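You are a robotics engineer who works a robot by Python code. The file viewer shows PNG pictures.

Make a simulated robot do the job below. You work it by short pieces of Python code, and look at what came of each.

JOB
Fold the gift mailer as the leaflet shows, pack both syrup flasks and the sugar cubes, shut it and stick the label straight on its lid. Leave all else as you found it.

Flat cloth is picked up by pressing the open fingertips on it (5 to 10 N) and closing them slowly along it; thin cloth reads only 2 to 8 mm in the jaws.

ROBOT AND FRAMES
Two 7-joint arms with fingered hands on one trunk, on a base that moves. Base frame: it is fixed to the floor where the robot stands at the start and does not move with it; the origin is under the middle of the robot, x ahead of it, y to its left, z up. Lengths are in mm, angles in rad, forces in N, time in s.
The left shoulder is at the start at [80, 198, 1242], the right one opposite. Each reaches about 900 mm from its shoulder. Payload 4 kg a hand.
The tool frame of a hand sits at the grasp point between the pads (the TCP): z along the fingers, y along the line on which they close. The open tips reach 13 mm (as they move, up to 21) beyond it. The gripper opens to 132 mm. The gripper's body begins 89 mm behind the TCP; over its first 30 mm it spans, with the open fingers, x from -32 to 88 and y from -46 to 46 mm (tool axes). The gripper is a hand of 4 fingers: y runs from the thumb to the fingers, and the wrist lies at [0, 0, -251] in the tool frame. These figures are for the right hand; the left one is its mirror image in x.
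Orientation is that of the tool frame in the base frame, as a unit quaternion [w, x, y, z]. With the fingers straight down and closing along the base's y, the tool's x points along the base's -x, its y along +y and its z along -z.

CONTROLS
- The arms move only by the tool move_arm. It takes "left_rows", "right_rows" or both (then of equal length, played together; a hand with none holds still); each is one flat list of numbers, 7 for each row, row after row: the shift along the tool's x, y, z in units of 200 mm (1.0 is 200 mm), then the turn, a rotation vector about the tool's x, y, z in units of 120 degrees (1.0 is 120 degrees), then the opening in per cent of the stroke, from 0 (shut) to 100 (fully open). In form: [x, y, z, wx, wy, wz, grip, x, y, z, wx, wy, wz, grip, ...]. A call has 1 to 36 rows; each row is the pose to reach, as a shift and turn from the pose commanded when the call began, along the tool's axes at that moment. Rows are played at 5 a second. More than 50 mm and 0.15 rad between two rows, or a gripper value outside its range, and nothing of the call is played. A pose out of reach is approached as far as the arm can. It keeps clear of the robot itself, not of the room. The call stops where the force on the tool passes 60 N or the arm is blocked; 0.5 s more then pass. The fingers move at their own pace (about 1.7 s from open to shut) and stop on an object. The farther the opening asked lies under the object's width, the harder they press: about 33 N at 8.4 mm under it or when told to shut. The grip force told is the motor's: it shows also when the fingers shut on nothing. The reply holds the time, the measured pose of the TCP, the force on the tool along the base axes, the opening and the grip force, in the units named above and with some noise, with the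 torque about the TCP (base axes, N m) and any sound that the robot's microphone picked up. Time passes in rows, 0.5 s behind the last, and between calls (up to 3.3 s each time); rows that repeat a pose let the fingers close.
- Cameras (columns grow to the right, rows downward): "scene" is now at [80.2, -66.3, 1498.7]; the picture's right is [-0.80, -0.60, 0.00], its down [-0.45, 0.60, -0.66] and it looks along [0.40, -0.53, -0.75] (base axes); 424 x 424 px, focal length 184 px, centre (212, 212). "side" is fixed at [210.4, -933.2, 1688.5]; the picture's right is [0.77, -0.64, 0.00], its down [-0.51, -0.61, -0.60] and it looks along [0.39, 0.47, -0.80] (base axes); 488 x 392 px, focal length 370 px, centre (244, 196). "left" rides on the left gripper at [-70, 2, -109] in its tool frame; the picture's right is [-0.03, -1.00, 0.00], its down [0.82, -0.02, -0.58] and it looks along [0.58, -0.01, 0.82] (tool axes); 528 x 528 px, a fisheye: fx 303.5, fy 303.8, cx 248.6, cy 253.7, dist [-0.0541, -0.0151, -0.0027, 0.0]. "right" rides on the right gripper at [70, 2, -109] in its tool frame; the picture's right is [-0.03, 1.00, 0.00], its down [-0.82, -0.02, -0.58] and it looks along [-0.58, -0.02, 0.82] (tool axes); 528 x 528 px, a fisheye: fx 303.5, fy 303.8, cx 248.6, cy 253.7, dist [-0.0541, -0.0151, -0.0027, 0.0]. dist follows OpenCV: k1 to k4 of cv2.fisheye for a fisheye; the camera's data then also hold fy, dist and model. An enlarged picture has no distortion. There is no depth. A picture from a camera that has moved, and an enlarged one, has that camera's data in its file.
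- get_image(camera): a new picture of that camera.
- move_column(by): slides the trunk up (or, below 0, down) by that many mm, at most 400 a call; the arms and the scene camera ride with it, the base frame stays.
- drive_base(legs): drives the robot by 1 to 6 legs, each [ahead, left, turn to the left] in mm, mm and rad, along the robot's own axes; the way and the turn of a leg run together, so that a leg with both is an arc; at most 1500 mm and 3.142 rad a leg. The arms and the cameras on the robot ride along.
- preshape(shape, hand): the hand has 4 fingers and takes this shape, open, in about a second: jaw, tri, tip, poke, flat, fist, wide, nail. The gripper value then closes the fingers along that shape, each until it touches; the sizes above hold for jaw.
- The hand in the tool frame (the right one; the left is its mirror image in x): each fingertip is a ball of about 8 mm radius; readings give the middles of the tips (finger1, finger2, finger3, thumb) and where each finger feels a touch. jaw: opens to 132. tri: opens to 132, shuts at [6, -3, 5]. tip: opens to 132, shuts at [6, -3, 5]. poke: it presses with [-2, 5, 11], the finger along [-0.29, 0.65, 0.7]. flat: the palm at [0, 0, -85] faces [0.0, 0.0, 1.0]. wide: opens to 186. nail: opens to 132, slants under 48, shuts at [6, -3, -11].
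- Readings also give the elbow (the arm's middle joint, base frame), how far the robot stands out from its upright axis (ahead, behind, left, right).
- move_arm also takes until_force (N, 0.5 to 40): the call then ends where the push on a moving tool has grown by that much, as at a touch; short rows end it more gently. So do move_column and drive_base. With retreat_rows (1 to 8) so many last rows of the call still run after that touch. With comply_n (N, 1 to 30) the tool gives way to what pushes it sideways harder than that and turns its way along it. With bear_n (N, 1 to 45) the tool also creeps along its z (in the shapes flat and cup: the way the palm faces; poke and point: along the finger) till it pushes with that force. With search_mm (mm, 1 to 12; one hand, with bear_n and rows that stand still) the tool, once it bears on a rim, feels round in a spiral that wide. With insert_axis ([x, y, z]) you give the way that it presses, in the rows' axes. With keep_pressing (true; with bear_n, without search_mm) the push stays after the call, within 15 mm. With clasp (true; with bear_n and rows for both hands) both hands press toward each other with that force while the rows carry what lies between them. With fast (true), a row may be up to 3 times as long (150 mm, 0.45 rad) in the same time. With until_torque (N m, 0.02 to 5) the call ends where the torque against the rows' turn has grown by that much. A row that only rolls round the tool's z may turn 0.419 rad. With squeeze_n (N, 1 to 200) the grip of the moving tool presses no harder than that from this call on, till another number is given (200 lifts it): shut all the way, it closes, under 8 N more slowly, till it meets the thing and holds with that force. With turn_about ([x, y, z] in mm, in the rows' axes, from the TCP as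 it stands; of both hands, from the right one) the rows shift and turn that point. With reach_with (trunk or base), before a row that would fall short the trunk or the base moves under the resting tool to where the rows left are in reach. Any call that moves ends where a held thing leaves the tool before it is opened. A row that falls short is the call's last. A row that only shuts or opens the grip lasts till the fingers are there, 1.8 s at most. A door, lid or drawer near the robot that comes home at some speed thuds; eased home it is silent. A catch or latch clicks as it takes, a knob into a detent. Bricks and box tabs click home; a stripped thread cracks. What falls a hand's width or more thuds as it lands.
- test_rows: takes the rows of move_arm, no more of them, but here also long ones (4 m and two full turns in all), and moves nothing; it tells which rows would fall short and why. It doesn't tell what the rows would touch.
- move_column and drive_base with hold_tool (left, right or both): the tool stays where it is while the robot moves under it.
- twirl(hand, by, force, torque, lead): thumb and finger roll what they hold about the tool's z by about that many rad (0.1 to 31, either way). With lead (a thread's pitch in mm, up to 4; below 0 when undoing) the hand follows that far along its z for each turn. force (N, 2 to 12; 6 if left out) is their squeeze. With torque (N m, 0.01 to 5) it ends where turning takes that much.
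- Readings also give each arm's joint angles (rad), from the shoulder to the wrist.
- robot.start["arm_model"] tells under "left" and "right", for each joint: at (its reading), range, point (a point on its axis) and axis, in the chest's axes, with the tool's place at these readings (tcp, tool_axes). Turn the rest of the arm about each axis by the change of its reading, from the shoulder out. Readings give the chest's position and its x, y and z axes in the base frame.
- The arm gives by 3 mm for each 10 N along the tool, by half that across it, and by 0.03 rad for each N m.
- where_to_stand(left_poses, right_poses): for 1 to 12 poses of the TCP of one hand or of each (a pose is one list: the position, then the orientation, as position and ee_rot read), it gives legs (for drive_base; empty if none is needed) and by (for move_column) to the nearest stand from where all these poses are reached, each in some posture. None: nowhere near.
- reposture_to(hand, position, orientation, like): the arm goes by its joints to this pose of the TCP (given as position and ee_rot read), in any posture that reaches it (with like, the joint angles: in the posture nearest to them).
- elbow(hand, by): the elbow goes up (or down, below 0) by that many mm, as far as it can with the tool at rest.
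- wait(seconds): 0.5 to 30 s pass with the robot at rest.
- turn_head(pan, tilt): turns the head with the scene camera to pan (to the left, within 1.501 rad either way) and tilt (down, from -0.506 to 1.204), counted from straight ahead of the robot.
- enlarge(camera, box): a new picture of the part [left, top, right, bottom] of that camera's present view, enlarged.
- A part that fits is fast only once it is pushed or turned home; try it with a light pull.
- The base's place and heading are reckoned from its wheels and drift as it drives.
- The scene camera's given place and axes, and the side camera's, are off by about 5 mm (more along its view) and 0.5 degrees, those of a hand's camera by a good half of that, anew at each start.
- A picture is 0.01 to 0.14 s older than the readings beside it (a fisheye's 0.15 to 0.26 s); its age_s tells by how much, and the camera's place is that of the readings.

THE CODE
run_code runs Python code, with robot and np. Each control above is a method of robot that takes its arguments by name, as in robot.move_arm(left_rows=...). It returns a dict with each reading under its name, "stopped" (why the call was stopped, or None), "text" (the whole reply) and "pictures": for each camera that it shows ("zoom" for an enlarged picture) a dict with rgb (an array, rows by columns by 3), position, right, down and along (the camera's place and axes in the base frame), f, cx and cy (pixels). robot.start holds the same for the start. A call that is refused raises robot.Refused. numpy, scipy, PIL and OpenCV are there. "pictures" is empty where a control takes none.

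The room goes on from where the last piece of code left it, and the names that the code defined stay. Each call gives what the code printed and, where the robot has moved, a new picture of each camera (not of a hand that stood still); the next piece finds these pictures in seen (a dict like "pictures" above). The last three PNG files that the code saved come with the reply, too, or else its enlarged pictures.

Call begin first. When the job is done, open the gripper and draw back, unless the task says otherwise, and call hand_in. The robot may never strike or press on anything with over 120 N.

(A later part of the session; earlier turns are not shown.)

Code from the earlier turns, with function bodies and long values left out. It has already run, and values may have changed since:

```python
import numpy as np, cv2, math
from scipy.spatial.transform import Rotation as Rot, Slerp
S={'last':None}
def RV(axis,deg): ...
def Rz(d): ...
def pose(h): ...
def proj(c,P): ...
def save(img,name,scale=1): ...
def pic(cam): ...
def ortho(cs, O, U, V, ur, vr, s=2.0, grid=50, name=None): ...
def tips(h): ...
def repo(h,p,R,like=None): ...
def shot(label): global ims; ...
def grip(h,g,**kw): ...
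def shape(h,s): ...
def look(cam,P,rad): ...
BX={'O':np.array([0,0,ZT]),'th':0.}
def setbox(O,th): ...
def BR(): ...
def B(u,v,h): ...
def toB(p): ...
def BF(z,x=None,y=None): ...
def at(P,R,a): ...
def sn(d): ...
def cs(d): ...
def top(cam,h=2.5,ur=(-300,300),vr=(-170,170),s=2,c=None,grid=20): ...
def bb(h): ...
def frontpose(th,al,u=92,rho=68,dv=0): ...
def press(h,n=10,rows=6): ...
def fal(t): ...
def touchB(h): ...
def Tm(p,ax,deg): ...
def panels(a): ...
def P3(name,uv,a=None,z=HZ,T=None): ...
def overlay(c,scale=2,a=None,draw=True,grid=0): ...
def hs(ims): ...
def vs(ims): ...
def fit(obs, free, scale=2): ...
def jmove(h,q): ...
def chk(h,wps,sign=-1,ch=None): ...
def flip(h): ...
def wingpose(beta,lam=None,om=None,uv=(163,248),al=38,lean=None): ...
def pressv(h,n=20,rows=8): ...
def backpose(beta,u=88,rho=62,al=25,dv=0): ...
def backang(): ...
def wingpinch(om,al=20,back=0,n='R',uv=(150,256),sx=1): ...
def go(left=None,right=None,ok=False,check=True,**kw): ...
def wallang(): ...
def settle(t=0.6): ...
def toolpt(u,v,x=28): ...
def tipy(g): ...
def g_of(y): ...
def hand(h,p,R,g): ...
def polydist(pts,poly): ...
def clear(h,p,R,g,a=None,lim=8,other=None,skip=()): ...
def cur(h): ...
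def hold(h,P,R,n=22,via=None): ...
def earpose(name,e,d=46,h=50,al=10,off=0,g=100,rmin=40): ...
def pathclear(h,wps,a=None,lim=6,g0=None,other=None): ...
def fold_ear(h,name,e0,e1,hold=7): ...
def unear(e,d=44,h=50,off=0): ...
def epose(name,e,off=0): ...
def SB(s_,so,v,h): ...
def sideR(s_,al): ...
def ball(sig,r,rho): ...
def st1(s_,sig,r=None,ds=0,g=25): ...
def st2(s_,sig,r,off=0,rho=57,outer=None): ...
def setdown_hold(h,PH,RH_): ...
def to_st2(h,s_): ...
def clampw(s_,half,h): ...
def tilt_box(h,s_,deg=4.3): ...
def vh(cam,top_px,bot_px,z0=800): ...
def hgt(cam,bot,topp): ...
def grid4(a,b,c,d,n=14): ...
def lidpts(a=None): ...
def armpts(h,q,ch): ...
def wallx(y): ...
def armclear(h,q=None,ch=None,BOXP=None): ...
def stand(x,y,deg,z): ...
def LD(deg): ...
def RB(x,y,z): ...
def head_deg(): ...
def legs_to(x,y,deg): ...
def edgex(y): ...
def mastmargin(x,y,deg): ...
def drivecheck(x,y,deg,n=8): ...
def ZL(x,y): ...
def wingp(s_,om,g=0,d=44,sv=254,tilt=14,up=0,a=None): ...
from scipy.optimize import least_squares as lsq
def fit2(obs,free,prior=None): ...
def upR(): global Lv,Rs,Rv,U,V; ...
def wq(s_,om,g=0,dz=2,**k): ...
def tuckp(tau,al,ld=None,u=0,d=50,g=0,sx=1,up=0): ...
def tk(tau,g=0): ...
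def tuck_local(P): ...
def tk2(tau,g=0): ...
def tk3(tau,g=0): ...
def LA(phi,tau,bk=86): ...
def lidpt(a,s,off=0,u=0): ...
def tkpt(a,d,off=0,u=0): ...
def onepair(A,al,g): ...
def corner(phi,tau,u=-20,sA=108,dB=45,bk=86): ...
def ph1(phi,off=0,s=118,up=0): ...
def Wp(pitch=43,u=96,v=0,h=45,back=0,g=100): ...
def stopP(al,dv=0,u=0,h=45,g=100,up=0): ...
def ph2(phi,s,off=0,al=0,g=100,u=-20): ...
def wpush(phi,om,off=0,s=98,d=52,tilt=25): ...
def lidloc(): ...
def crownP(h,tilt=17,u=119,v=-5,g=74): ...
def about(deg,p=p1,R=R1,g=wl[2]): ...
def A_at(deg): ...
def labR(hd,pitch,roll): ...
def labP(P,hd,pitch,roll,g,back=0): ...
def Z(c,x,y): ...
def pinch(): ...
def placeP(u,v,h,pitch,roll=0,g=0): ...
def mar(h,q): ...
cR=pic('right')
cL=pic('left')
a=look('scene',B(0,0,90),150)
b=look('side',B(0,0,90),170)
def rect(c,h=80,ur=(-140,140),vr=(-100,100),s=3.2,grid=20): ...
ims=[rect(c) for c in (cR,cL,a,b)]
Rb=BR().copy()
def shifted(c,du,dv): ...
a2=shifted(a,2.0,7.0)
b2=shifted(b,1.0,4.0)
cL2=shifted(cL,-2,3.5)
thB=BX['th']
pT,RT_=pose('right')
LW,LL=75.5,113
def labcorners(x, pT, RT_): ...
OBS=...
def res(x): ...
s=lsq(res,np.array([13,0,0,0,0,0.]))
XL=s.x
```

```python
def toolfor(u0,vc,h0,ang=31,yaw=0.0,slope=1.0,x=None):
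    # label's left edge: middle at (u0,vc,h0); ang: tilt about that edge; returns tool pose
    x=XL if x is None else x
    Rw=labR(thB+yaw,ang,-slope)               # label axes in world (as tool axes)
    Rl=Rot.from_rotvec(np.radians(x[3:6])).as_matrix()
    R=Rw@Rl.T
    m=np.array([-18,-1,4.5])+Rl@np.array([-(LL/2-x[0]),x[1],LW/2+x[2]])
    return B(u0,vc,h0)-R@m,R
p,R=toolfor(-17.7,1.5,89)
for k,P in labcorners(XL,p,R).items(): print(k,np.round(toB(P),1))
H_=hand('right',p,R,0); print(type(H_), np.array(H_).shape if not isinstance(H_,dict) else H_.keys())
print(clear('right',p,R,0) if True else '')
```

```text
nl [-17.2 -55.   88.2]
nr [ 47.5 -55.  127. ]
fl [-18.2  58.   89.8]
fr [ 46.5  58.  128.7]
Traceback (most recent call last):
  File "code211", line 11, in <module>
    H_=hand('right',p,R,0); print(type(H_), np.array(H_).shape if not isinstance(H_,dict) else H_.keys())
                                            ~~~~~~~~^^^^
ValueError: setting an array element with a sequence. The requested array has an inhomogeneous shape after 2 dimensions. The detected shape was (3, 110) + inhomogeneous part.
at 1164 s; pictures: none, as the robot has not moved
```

```python
def toolfor(u0,vc,h0,ang=31,yaw=0.0,slope=1.0,x=None):
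    x=XL if x is None else x
    e=np.array([cs(thB+yaw)*cs(slope),sn(thB+yaw)*cs(slope),sn(slope)]); l=np.array([-sn(thB+yaw),cs(thB+yaw),0]); n=np.cross(e,l)
    Rw=RV(e,-ang)@np.column_stack([-e,n,l])
    Rl=Rot.from_rotvec(np.radians(x[3:6])).as_matrix()
    R=Rw@Rl.T
    m=np.array([-18,-1,4.5])+Rl@np.array([-(LL/2-x[0]),x[1],LW/2+x[2]])
    return B(u0,vc,h0)-R@m,R
p,R=toolfor(-17.7,1.5,80.5)
for k,P in labcorners(XL,p,R).items(): print(k,np.round(toB(P),1))
H_=hand('right',p,R,0); Pq=np.array([toB(x) for x in H_[0]]); rr=np.array(H_[1]); d=Pq[:,2]-rr
for i in np.argsort(d)[:6]: print(np.round(Pq[i],1),rr[i],H_[2][i],round(d[i],1))
p,R=toolfor(-17.7,1.5,90)
r=go(right=[(p,R,0)],left=[(B(-95,-5,135),LD(thB),60)],step=6,until_force=5)
settle(0.6)
def views(h=80,name='t.png'):
    global cR,cL,a,b
    cR=pic('right'); cL=pic('left'); a=look('scene',B(0,0,85),140); b=look('side',B(0,0,85),160)
    ims=[rect(c,h) for c in (cR,cL,a,b)]
    save(vs([hs(ims[:2]),hs(ims[2:])]),name)
views()
for k,P in labcorners(XL,*pose('right')).items(): print(k,np.round(toB(P),1))
```

```text
nl [-17.7 -55.   79.5]
nr [ 47.  -55.7 118.4]
fl [-17.7  58.   81.5]
fr [ 47.   57.3 120.4]
[ 46.9 -84.   93.8] 8.3 dist- 85.5
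[ 40.6 -83.9  94. ] 8.3 dist- 85.7
[ 34.3 -83.9  94.2] 8.3 dist- 85.9
[ 54.4 -84.1  95.1] 9.0 mid- 86.1
[ 27.9 -83.8  94.4] 8.3 dist- 86.1
[ 47.3 -48.   94.6] 8.3 dist- 86.3
t=1166.5 stopped=None
 left p=[ 565.7 -554.4  936.3] z=[-0. -0. -1.] y=[-0.31 -0.95  0.  ] F=[ 0.1  1.  -0.1] T=[-0.02  0.   -0.03] w=79.0 g=0.1
 right p=[ 472.4 -644.6  915. ] z=[ 0.27  0.76 -0.59] y=[0.17 0.56 0.81] F=[ 0.6 -0.5  0.4] T=[0.02 0.02 0.02] w=0.2 g=15.0
  > right_touch: [-, [-17.2, -1.0, 4.4], [-18.5, -0.9, 3.5], -]
  > left joints allow a turn about the tool's z of: [2.793, -3.665]
  > right joints allow a turn about the tool's z of: [4.189, -2.269]
  > stops so far: 2
nl [-20.1 -54.2  91. ]
nr [ 44.7 -55.1 129.7]
fl [-20.   58.8  93.3]
fr [ 44.8  57.9 132. ]
at 1167 s; pictures: scene, right, left, side, t.png
```

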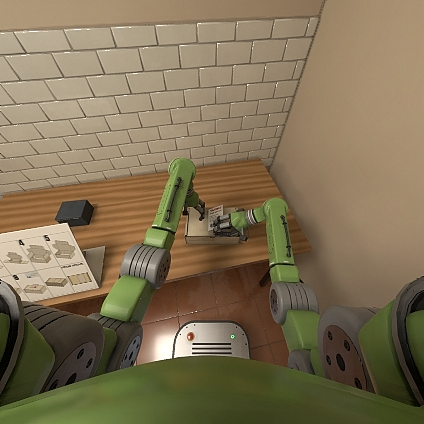

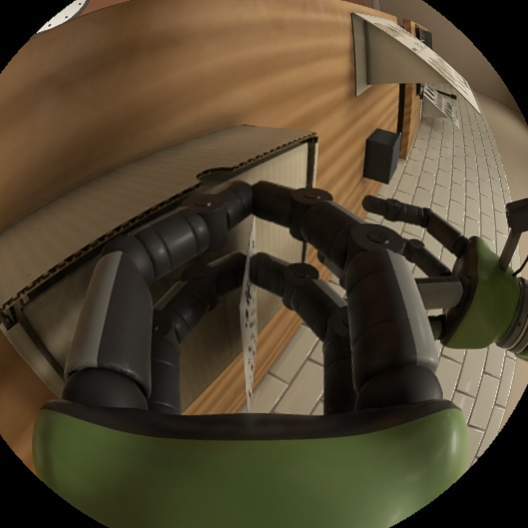

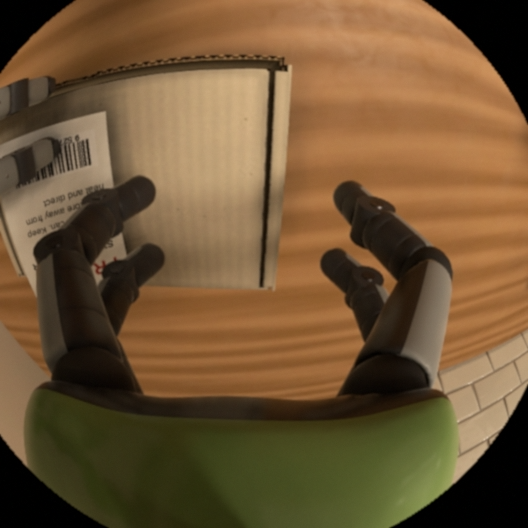

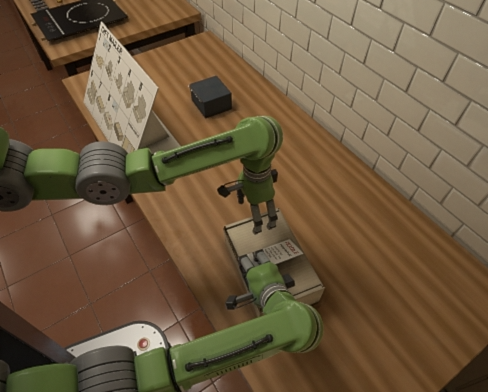

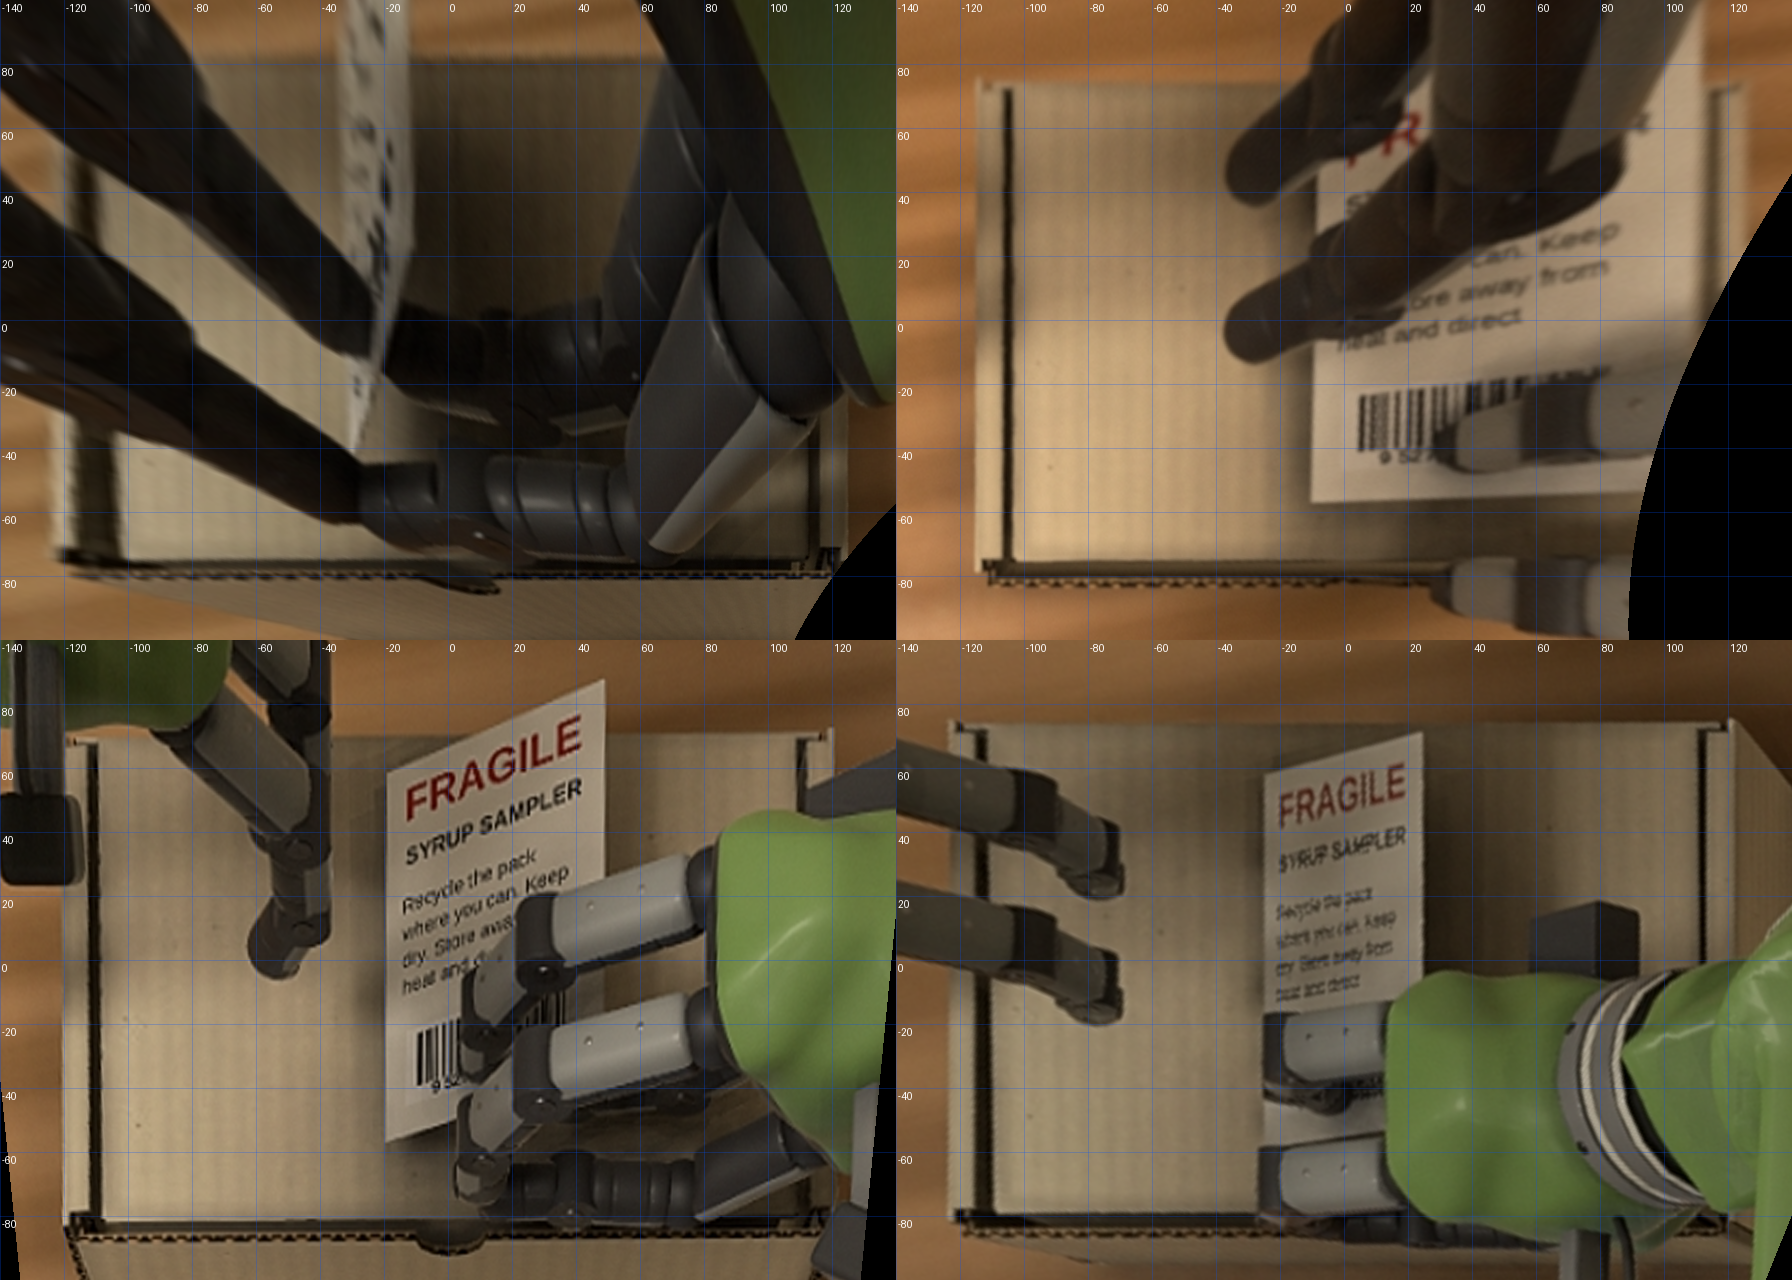

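```python
p,R=toolfor(-17.7,1.5,82.5)
r=go(right=[(p,R,0,4)],until_force=2.5)
settle(0.6); print(S['last']['right_mean force'])
views()
for k,P in labcorners(XL,*pose('right')).items(): print(k,np.round(toB(P),1))
z1=look('left',B(-12,-30,82),45); z2=look('scene',B(-5,-10,85),70); save(hs([z1['rgb'],z2['rgb']]),'a.png',1.9)
```

```text
t=1168.2 stopped=None
 right p=[ 472.  -647.7  905.1] z=[ 0.26  0.76 -0.59] y=[0.17 0.56 0.81] F=[ 0.3  0.3 -0.1] T=[-0.01  0.   -0.02] w=0.2 g=15.0
  > right_touch: [-, [-17.8, -0.7, 4.3], [-17.8, -0.5, 4.3], -]
  > right joints allow a turn about the tool's z of: [4.189, -2.269]
  > stops so far: 2
[0.13, -0.05, -0.17]
nl [-17.  -53.6  81.5]
nr [ 47.7 -54.5 120.4]
fl [-16.9  59.4  83.9]
fr [ 47.9  58.4 122.7]
at 1169 s; pictures: scene, right, side, t.png, a.png
```

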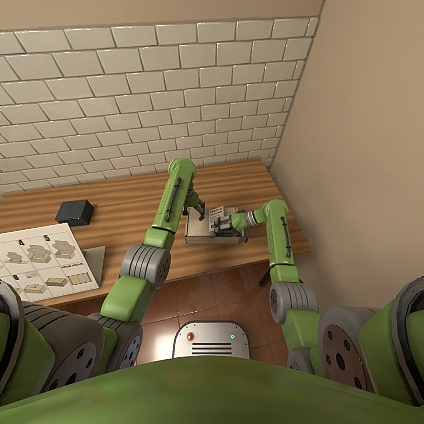

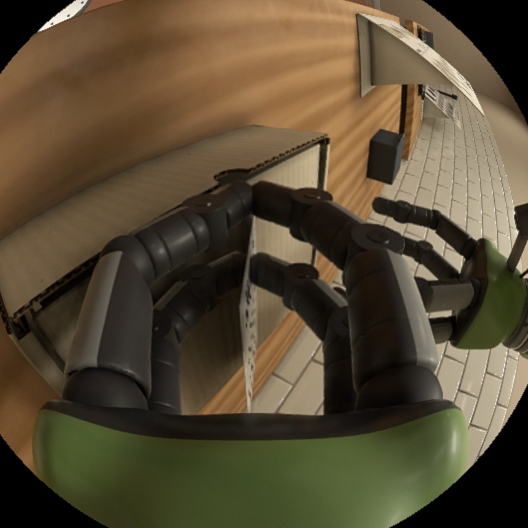

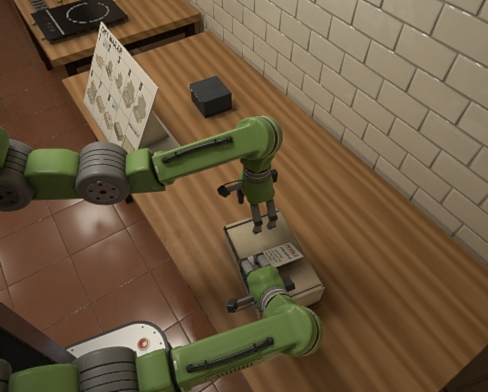

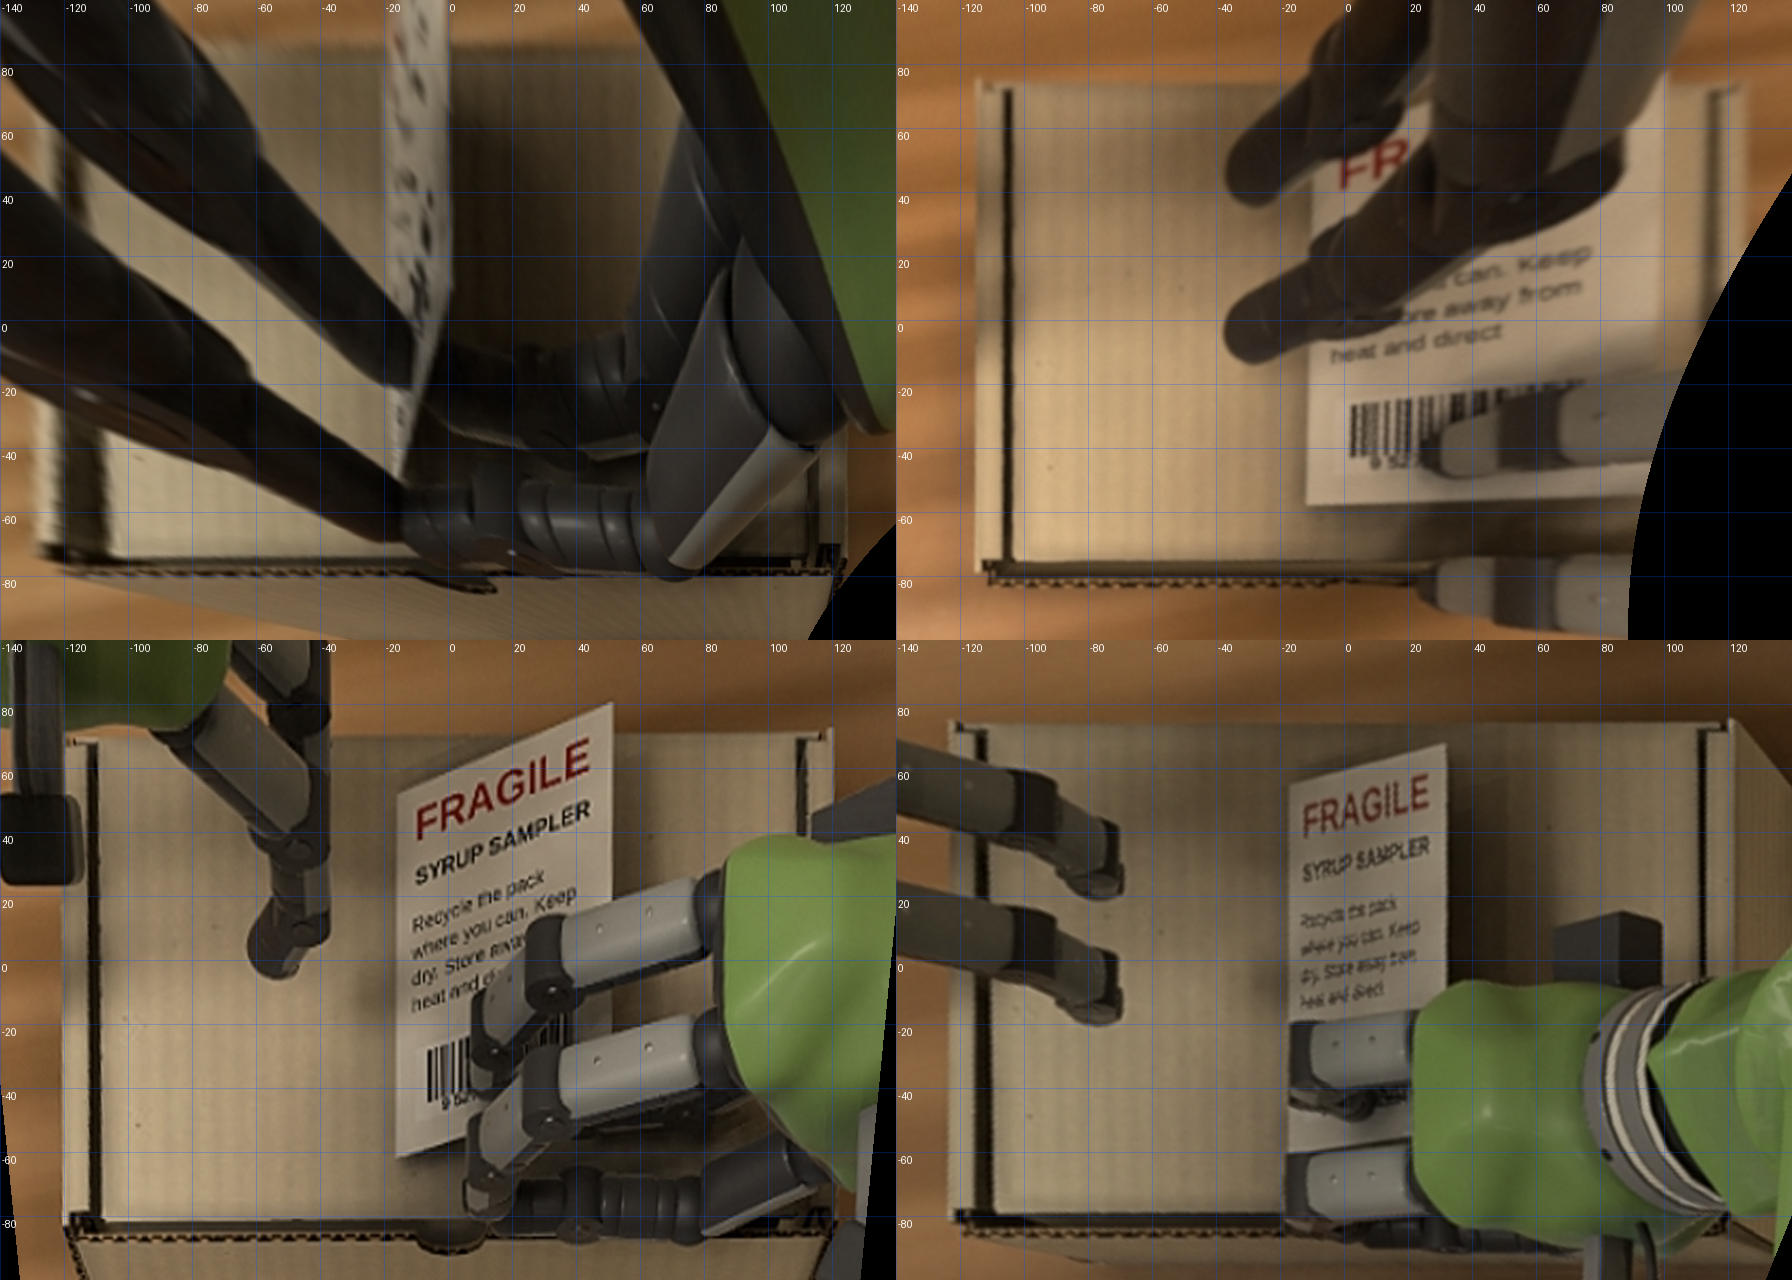

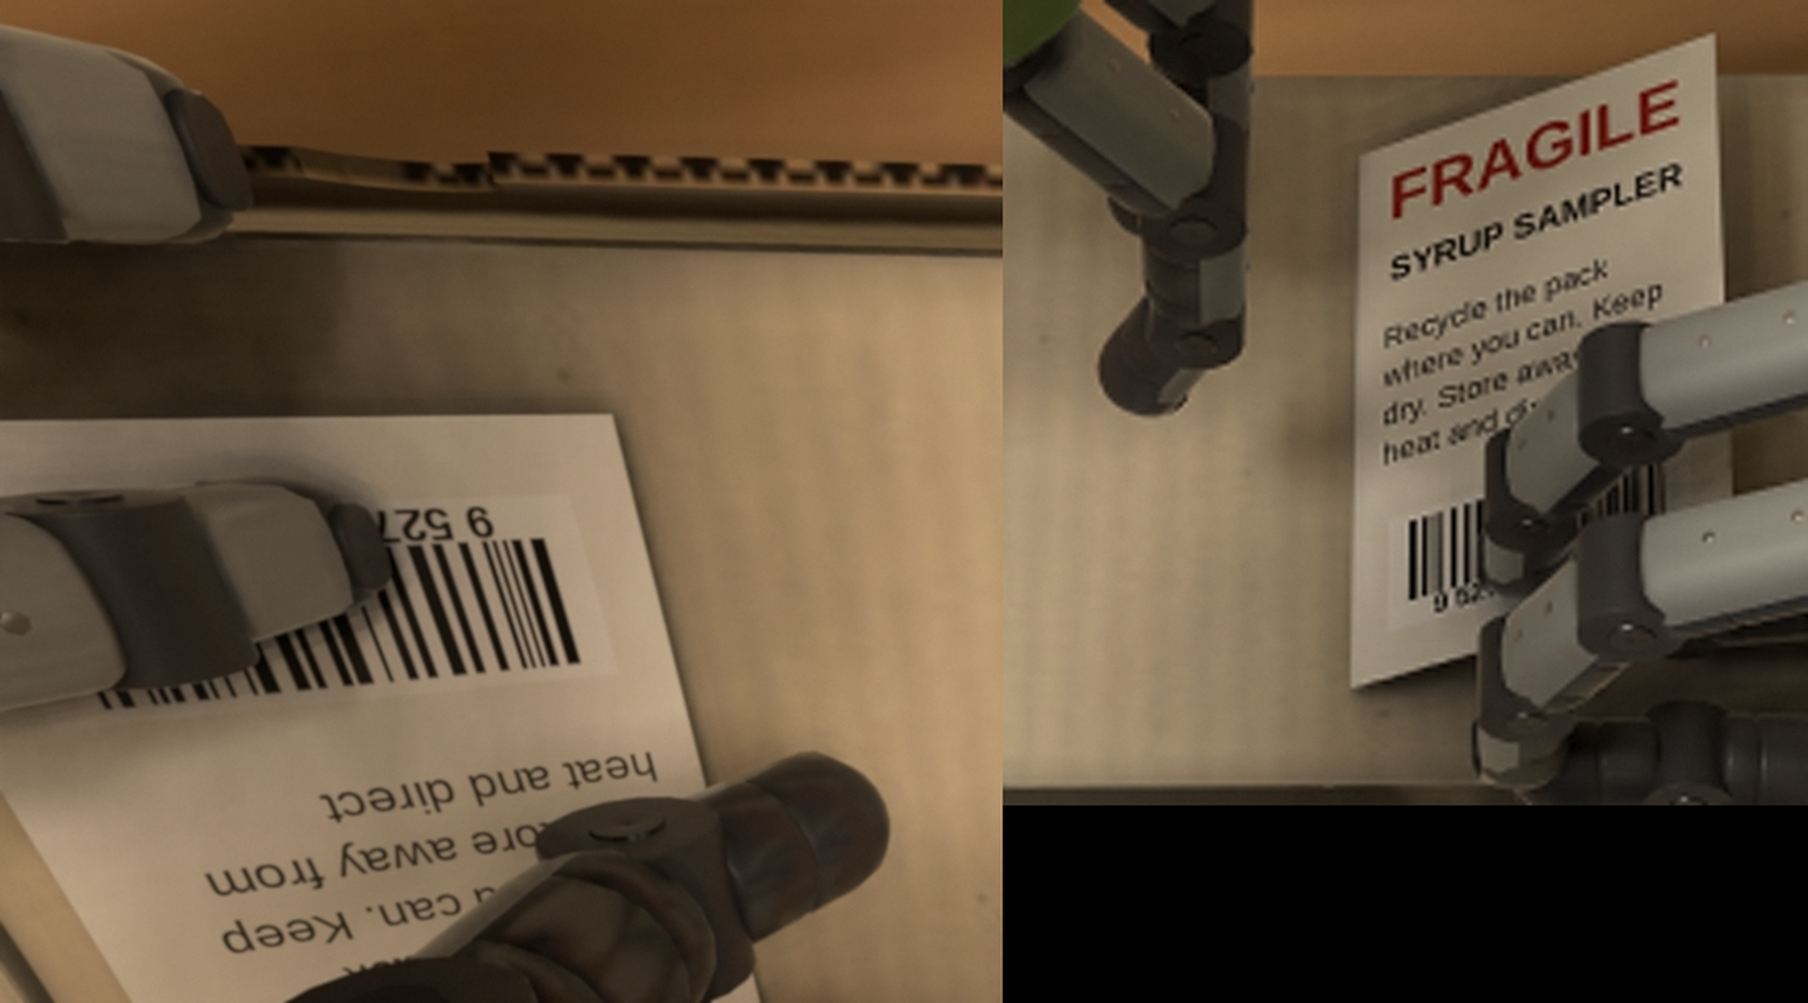

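```python
p,R=toolfor(-18.6,0.8,80.3)
r=go(right=[(p,R,0,4)],until_force=2.5)
GL=88; ty=tipy(GL); print(ty)
def pinP(ub,v0,hb,g=GL): return (B(ub-tipy(g),v0,hb+5),LD(thB),g)
def hh(pl,pr):
    A=hand('left',*pl); Bq=hand('right',*pr)
    D=np.linalg.norm(np.array(A[0])[:,None]-np.array(Bq[0])[None],axis=2)-np.array(A[1])[:,None]-np.array(Bq[1])[None]
    i,j=np.unravel_index(D.argmin(),D.shape); return round(D.min(),1),A[2][i],Bq[2][j]
print(hh(pinP(-11.5,2,92),(p,R,0)),hh(pinP(-11.5,2,92),(p,R,12)))
r=go(left=[pinP(-25,2,125),pinP(-11.5,2,112),pinP(-11.5,2,99)],step=4,until_force=2.5)
settle(0.6); print(S['last']['right_mean force'],S['last']['left_mean force'])
views()
for k,P in labcorners(XL,*pose('right')).items(): print(k,np.round(toB(P),1))
for t in tips('left'): print(np.round(toB(t),1))
z1=look('left',B(-12,0,85),55); z2=look('scene',B(-5,-10,85),70); save(hs([z1['rgb'],z2['rgb']]),'a.png',1.9)
```

```text
t=1169.9 stopped=None
 right p=[ 470.5 -646.   902.2] z=[ 0.26  0.76 -0.59] y=[0.18 0.57 0.8 ] F=[ 0.2 -0.9  0.8] T=[ 0.04 -0.03  0.  ] w=0.2 g=15.2
  > right_touch: [-, [-17.0, -1.2, 3.7], [-18.0, -1.0, 3.7], -]
  > right joints allow a turn about the tool's z of: [4.189, -2.269]
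  > stops so far: 2
66.12
(np.float64(25.3), 'dist+', 'tip+') (np.float64(22.8), 'dist+', 'tip+')
t=1172.7 stopped=None
 left p=[ 565.9 -572.9  902.5] z=[-0. -0. -1.] y=[-0.3  -0.95  0.  ] F=[ 0.1 -0.4  0.3] T=[ 0.01 -0.03 -0.01] w=116.7 g=0.1
  > right_touch: [-, [-17.5, -1.8, 4.5], [-18.4, -0.8, 4.0], -]
  > left joints allow a turn about the tool's z of: [2.618, -3.665]
  > stops so far: 2
[0.0, -0.03, 0.24] [0.15, -0.05, -0.25]
nl [-18.  -55.8  77.8]
nr [ 46.5 -56.5 117.1]
fl [-17.7  57.2  79.2]
fr [ 46.8  56.5 118.5]
[-11.1 -15.9  96.8]
[-11.3  20.   96.2]
[-142.9   20.2   98. ]
[-143.8  -15.9   97.3]
at 1173 s; pictures: scene, left, side, t.png, a.png
```

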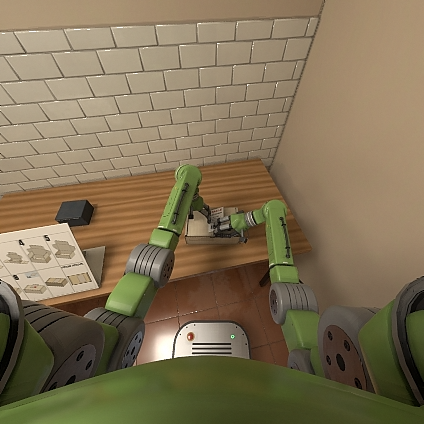

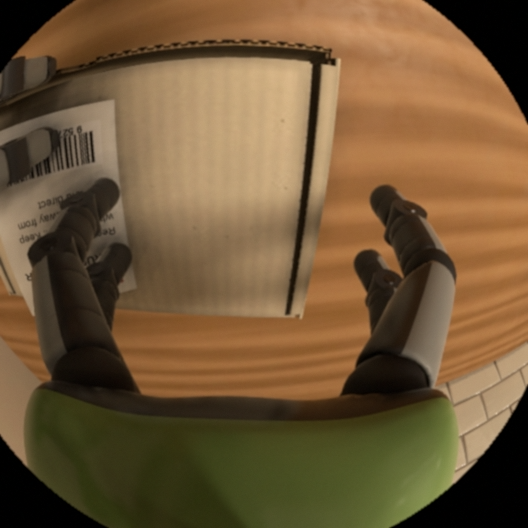

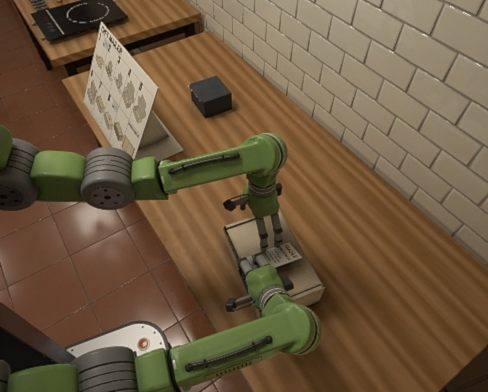

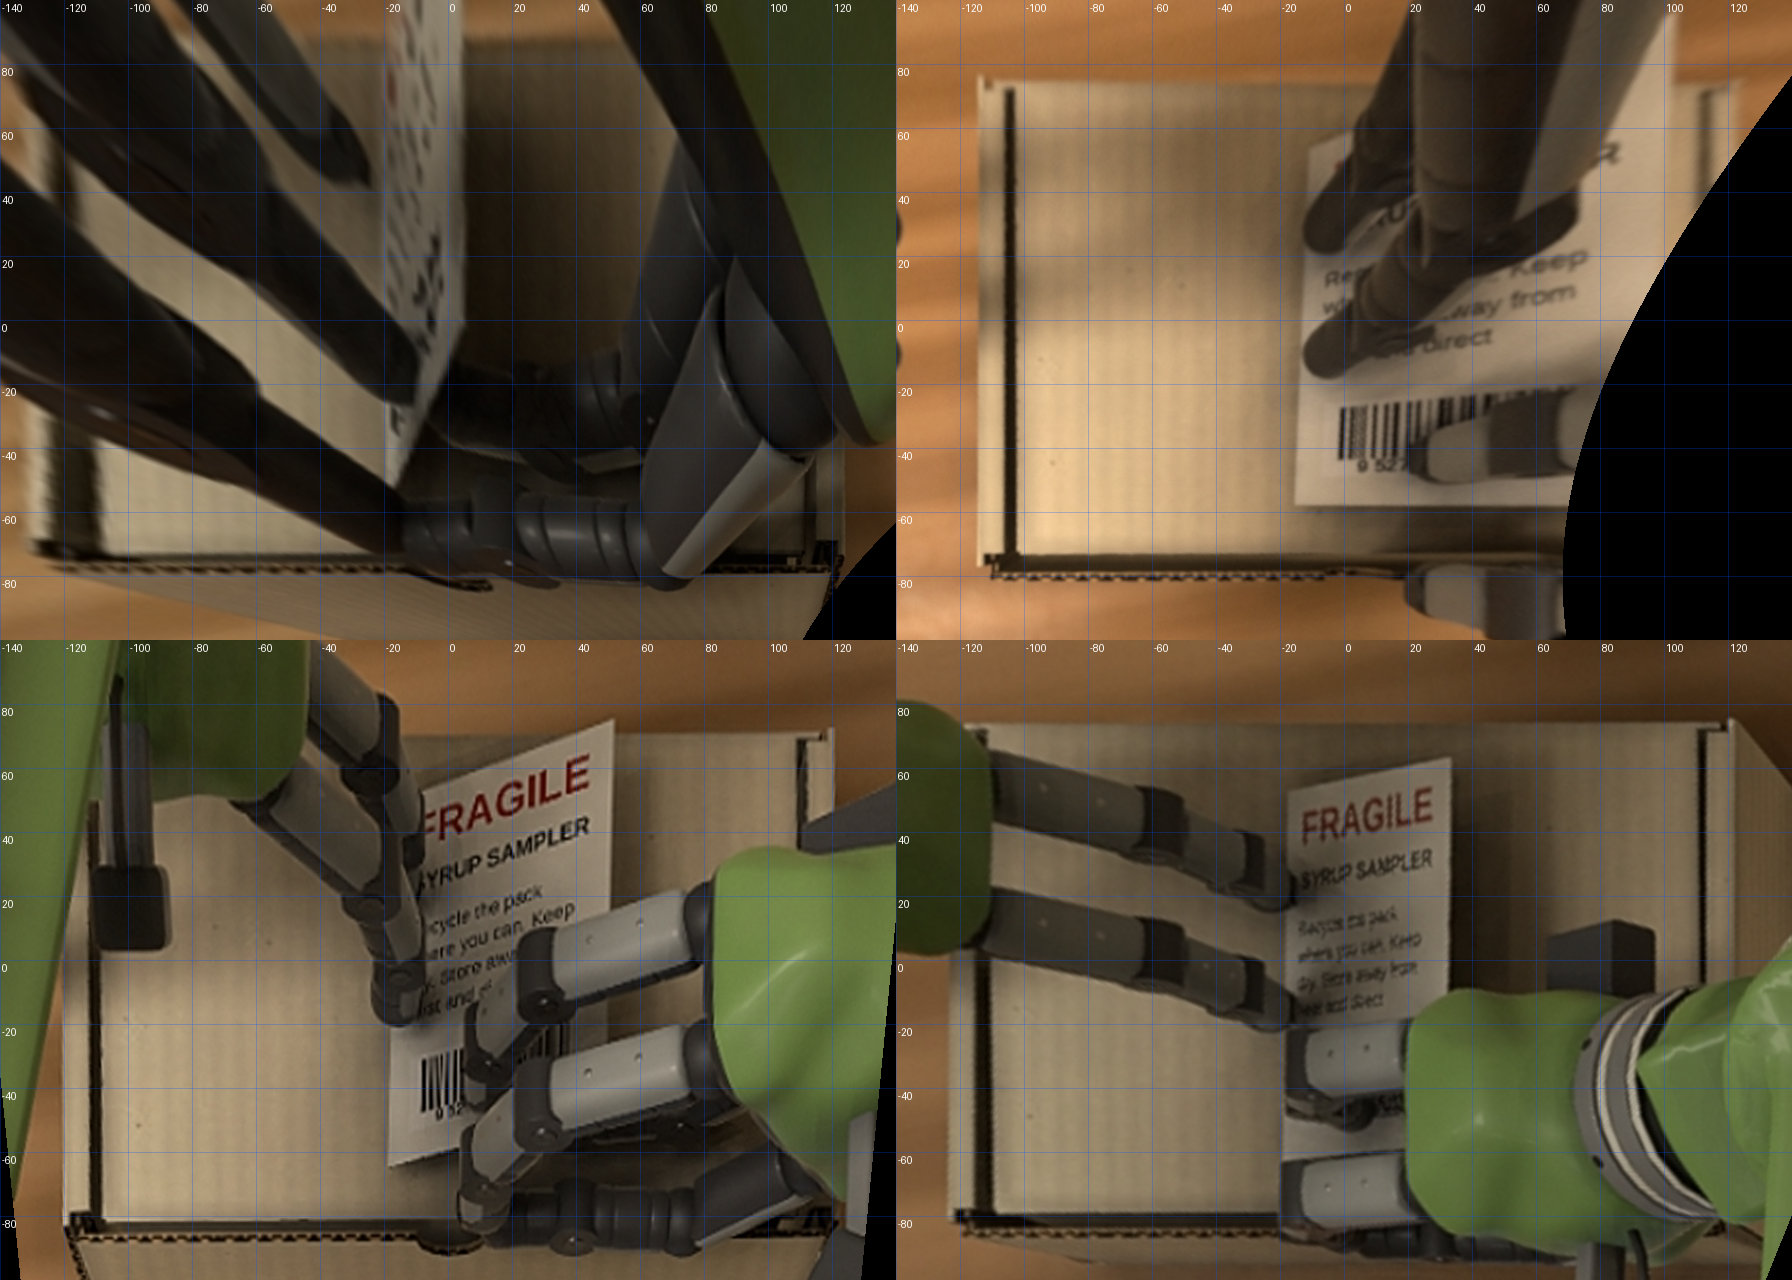

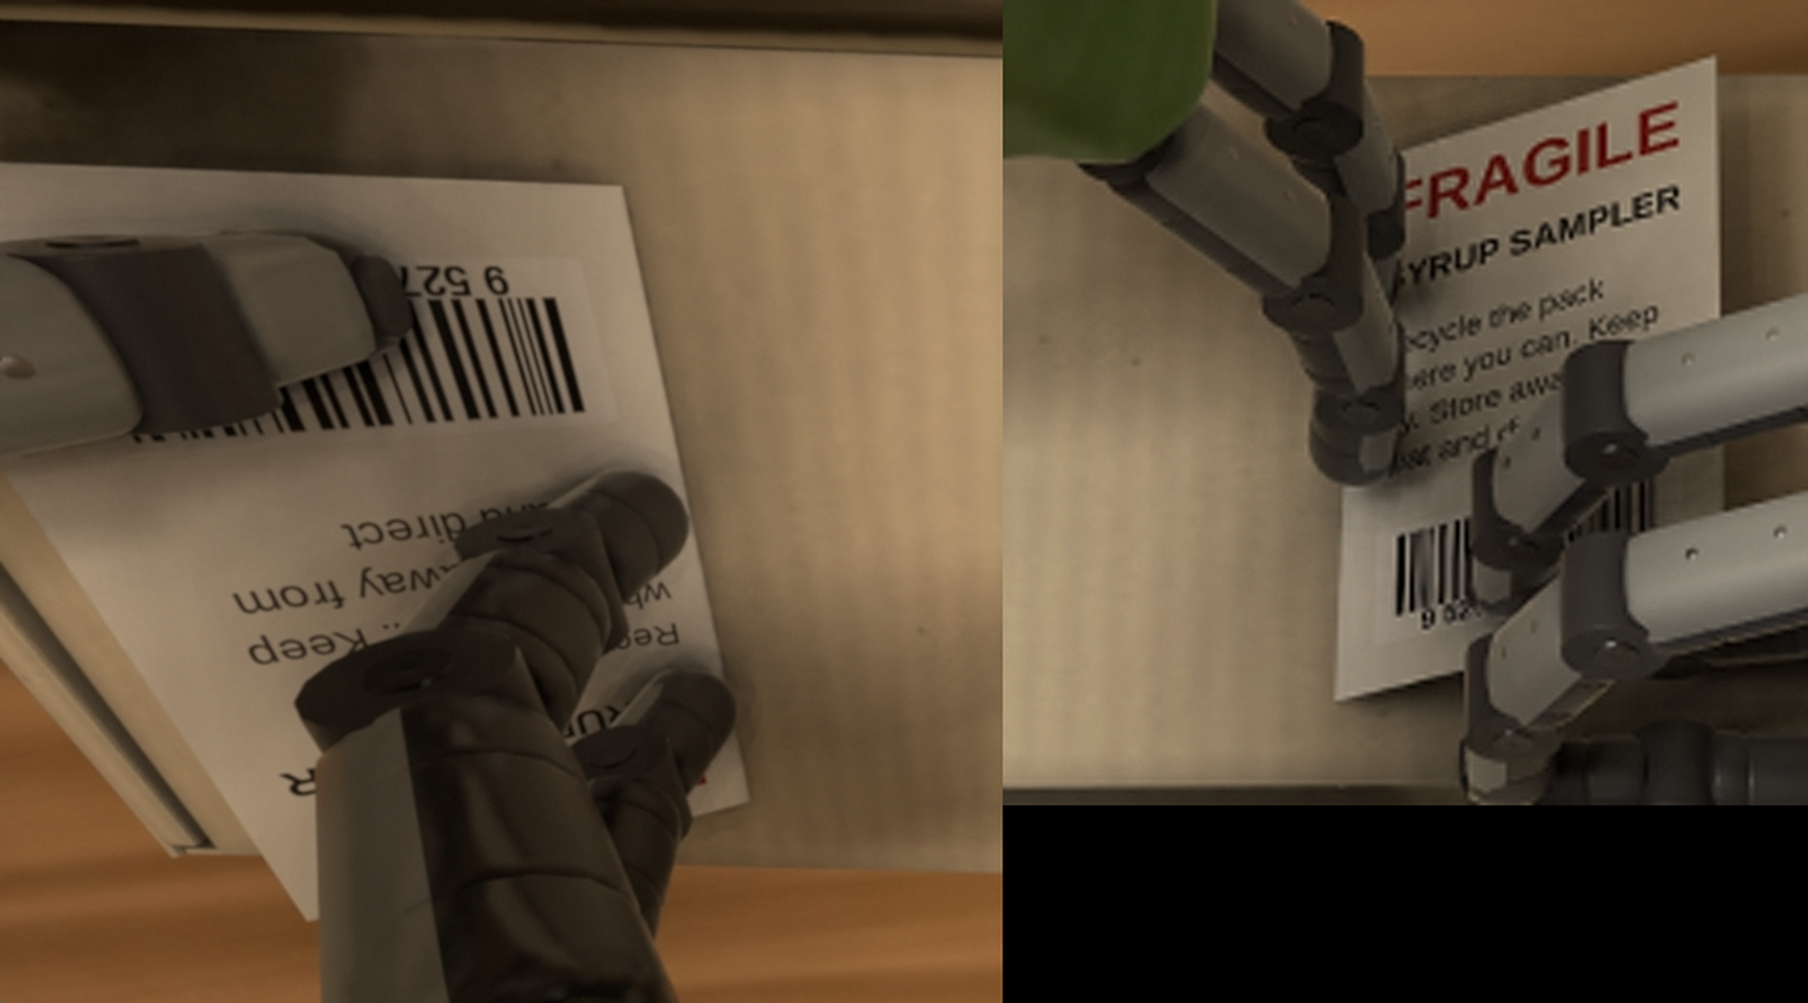

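```python
p,R=pose('right'); piv=B(-17.5,0.5,79)
def yawed(p,R,a,piv): return piv+Rz(a)@(p-piv),Rz(a)@R
p1,R1=yawed(p,R,1.25,piv); p1=p1+BR()@np.array([-0.5,1,0])
r=go(right=[(p+[0,0,2.5],R,0,2),(p1+[0,0,2.5],R1,0,3),(p1+[0,0,1.0],R1,0,3)],left=[pinP(-11.5,2,104)+(2,),pinP(-7,2,104)+(3,),pinP(-7,2,102)+(3,)])
settle(0.6); print(S['last']['right_mean force'],S['last']['left_mean force'])
print(np.round(toB(pose('right')[0])-toB(p1),1))
views()
for t in tips('left'): print(np.round(toB(t),1))
z1=look('left',B(-12,0,85),55); z2=look('scene',B(-5,-10,85),70); save(hs([z1['rgb'],z2['rgb']]),'a.png',1.9)
```

```text
t=1175.1 stopped=None
 left p=[ 564.  -576.2  907.7] z=[ 0.  0. -1.] y=[-0.3  -0.95 -0.  ] F=[-0.1  0.2  0.1] T=[ 0.01  0.01 -0.01] w=116.7 g=0.2
 right p=[ 471.2 -647.5  902.3] z=[ 0.24  0.77 -0.59] y=[0.17 0.57 0.8 ] F=[ 0.3 -0.1  0.7] T=[ 0.02 -0.04 -0.04] w=0.2 g=14.9
  > right_touch: [-, [-19.0, -0.9, 3.8], [-17.9, -0.5, 4.2], -]
  > left joints allow a turn about the tool's z of: [2.618, -3.665]
  > right joints allow a turn about the tool's z of: [4.189, -2.269]
  > stops so far: 2
[-0.1, 0.02, 0.18] [-0.18, 0.18, -0.3]
[ 0.6 -0.6 -0.4]
[ -7.7 -17.  101.6]
[ -7.8  18.9 100.9]
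[-139.4   19.6  103.4]
[-140.3  -16.5  102.8]
at 1176 s; pictures: scene, left, side, t.png, a.png
```

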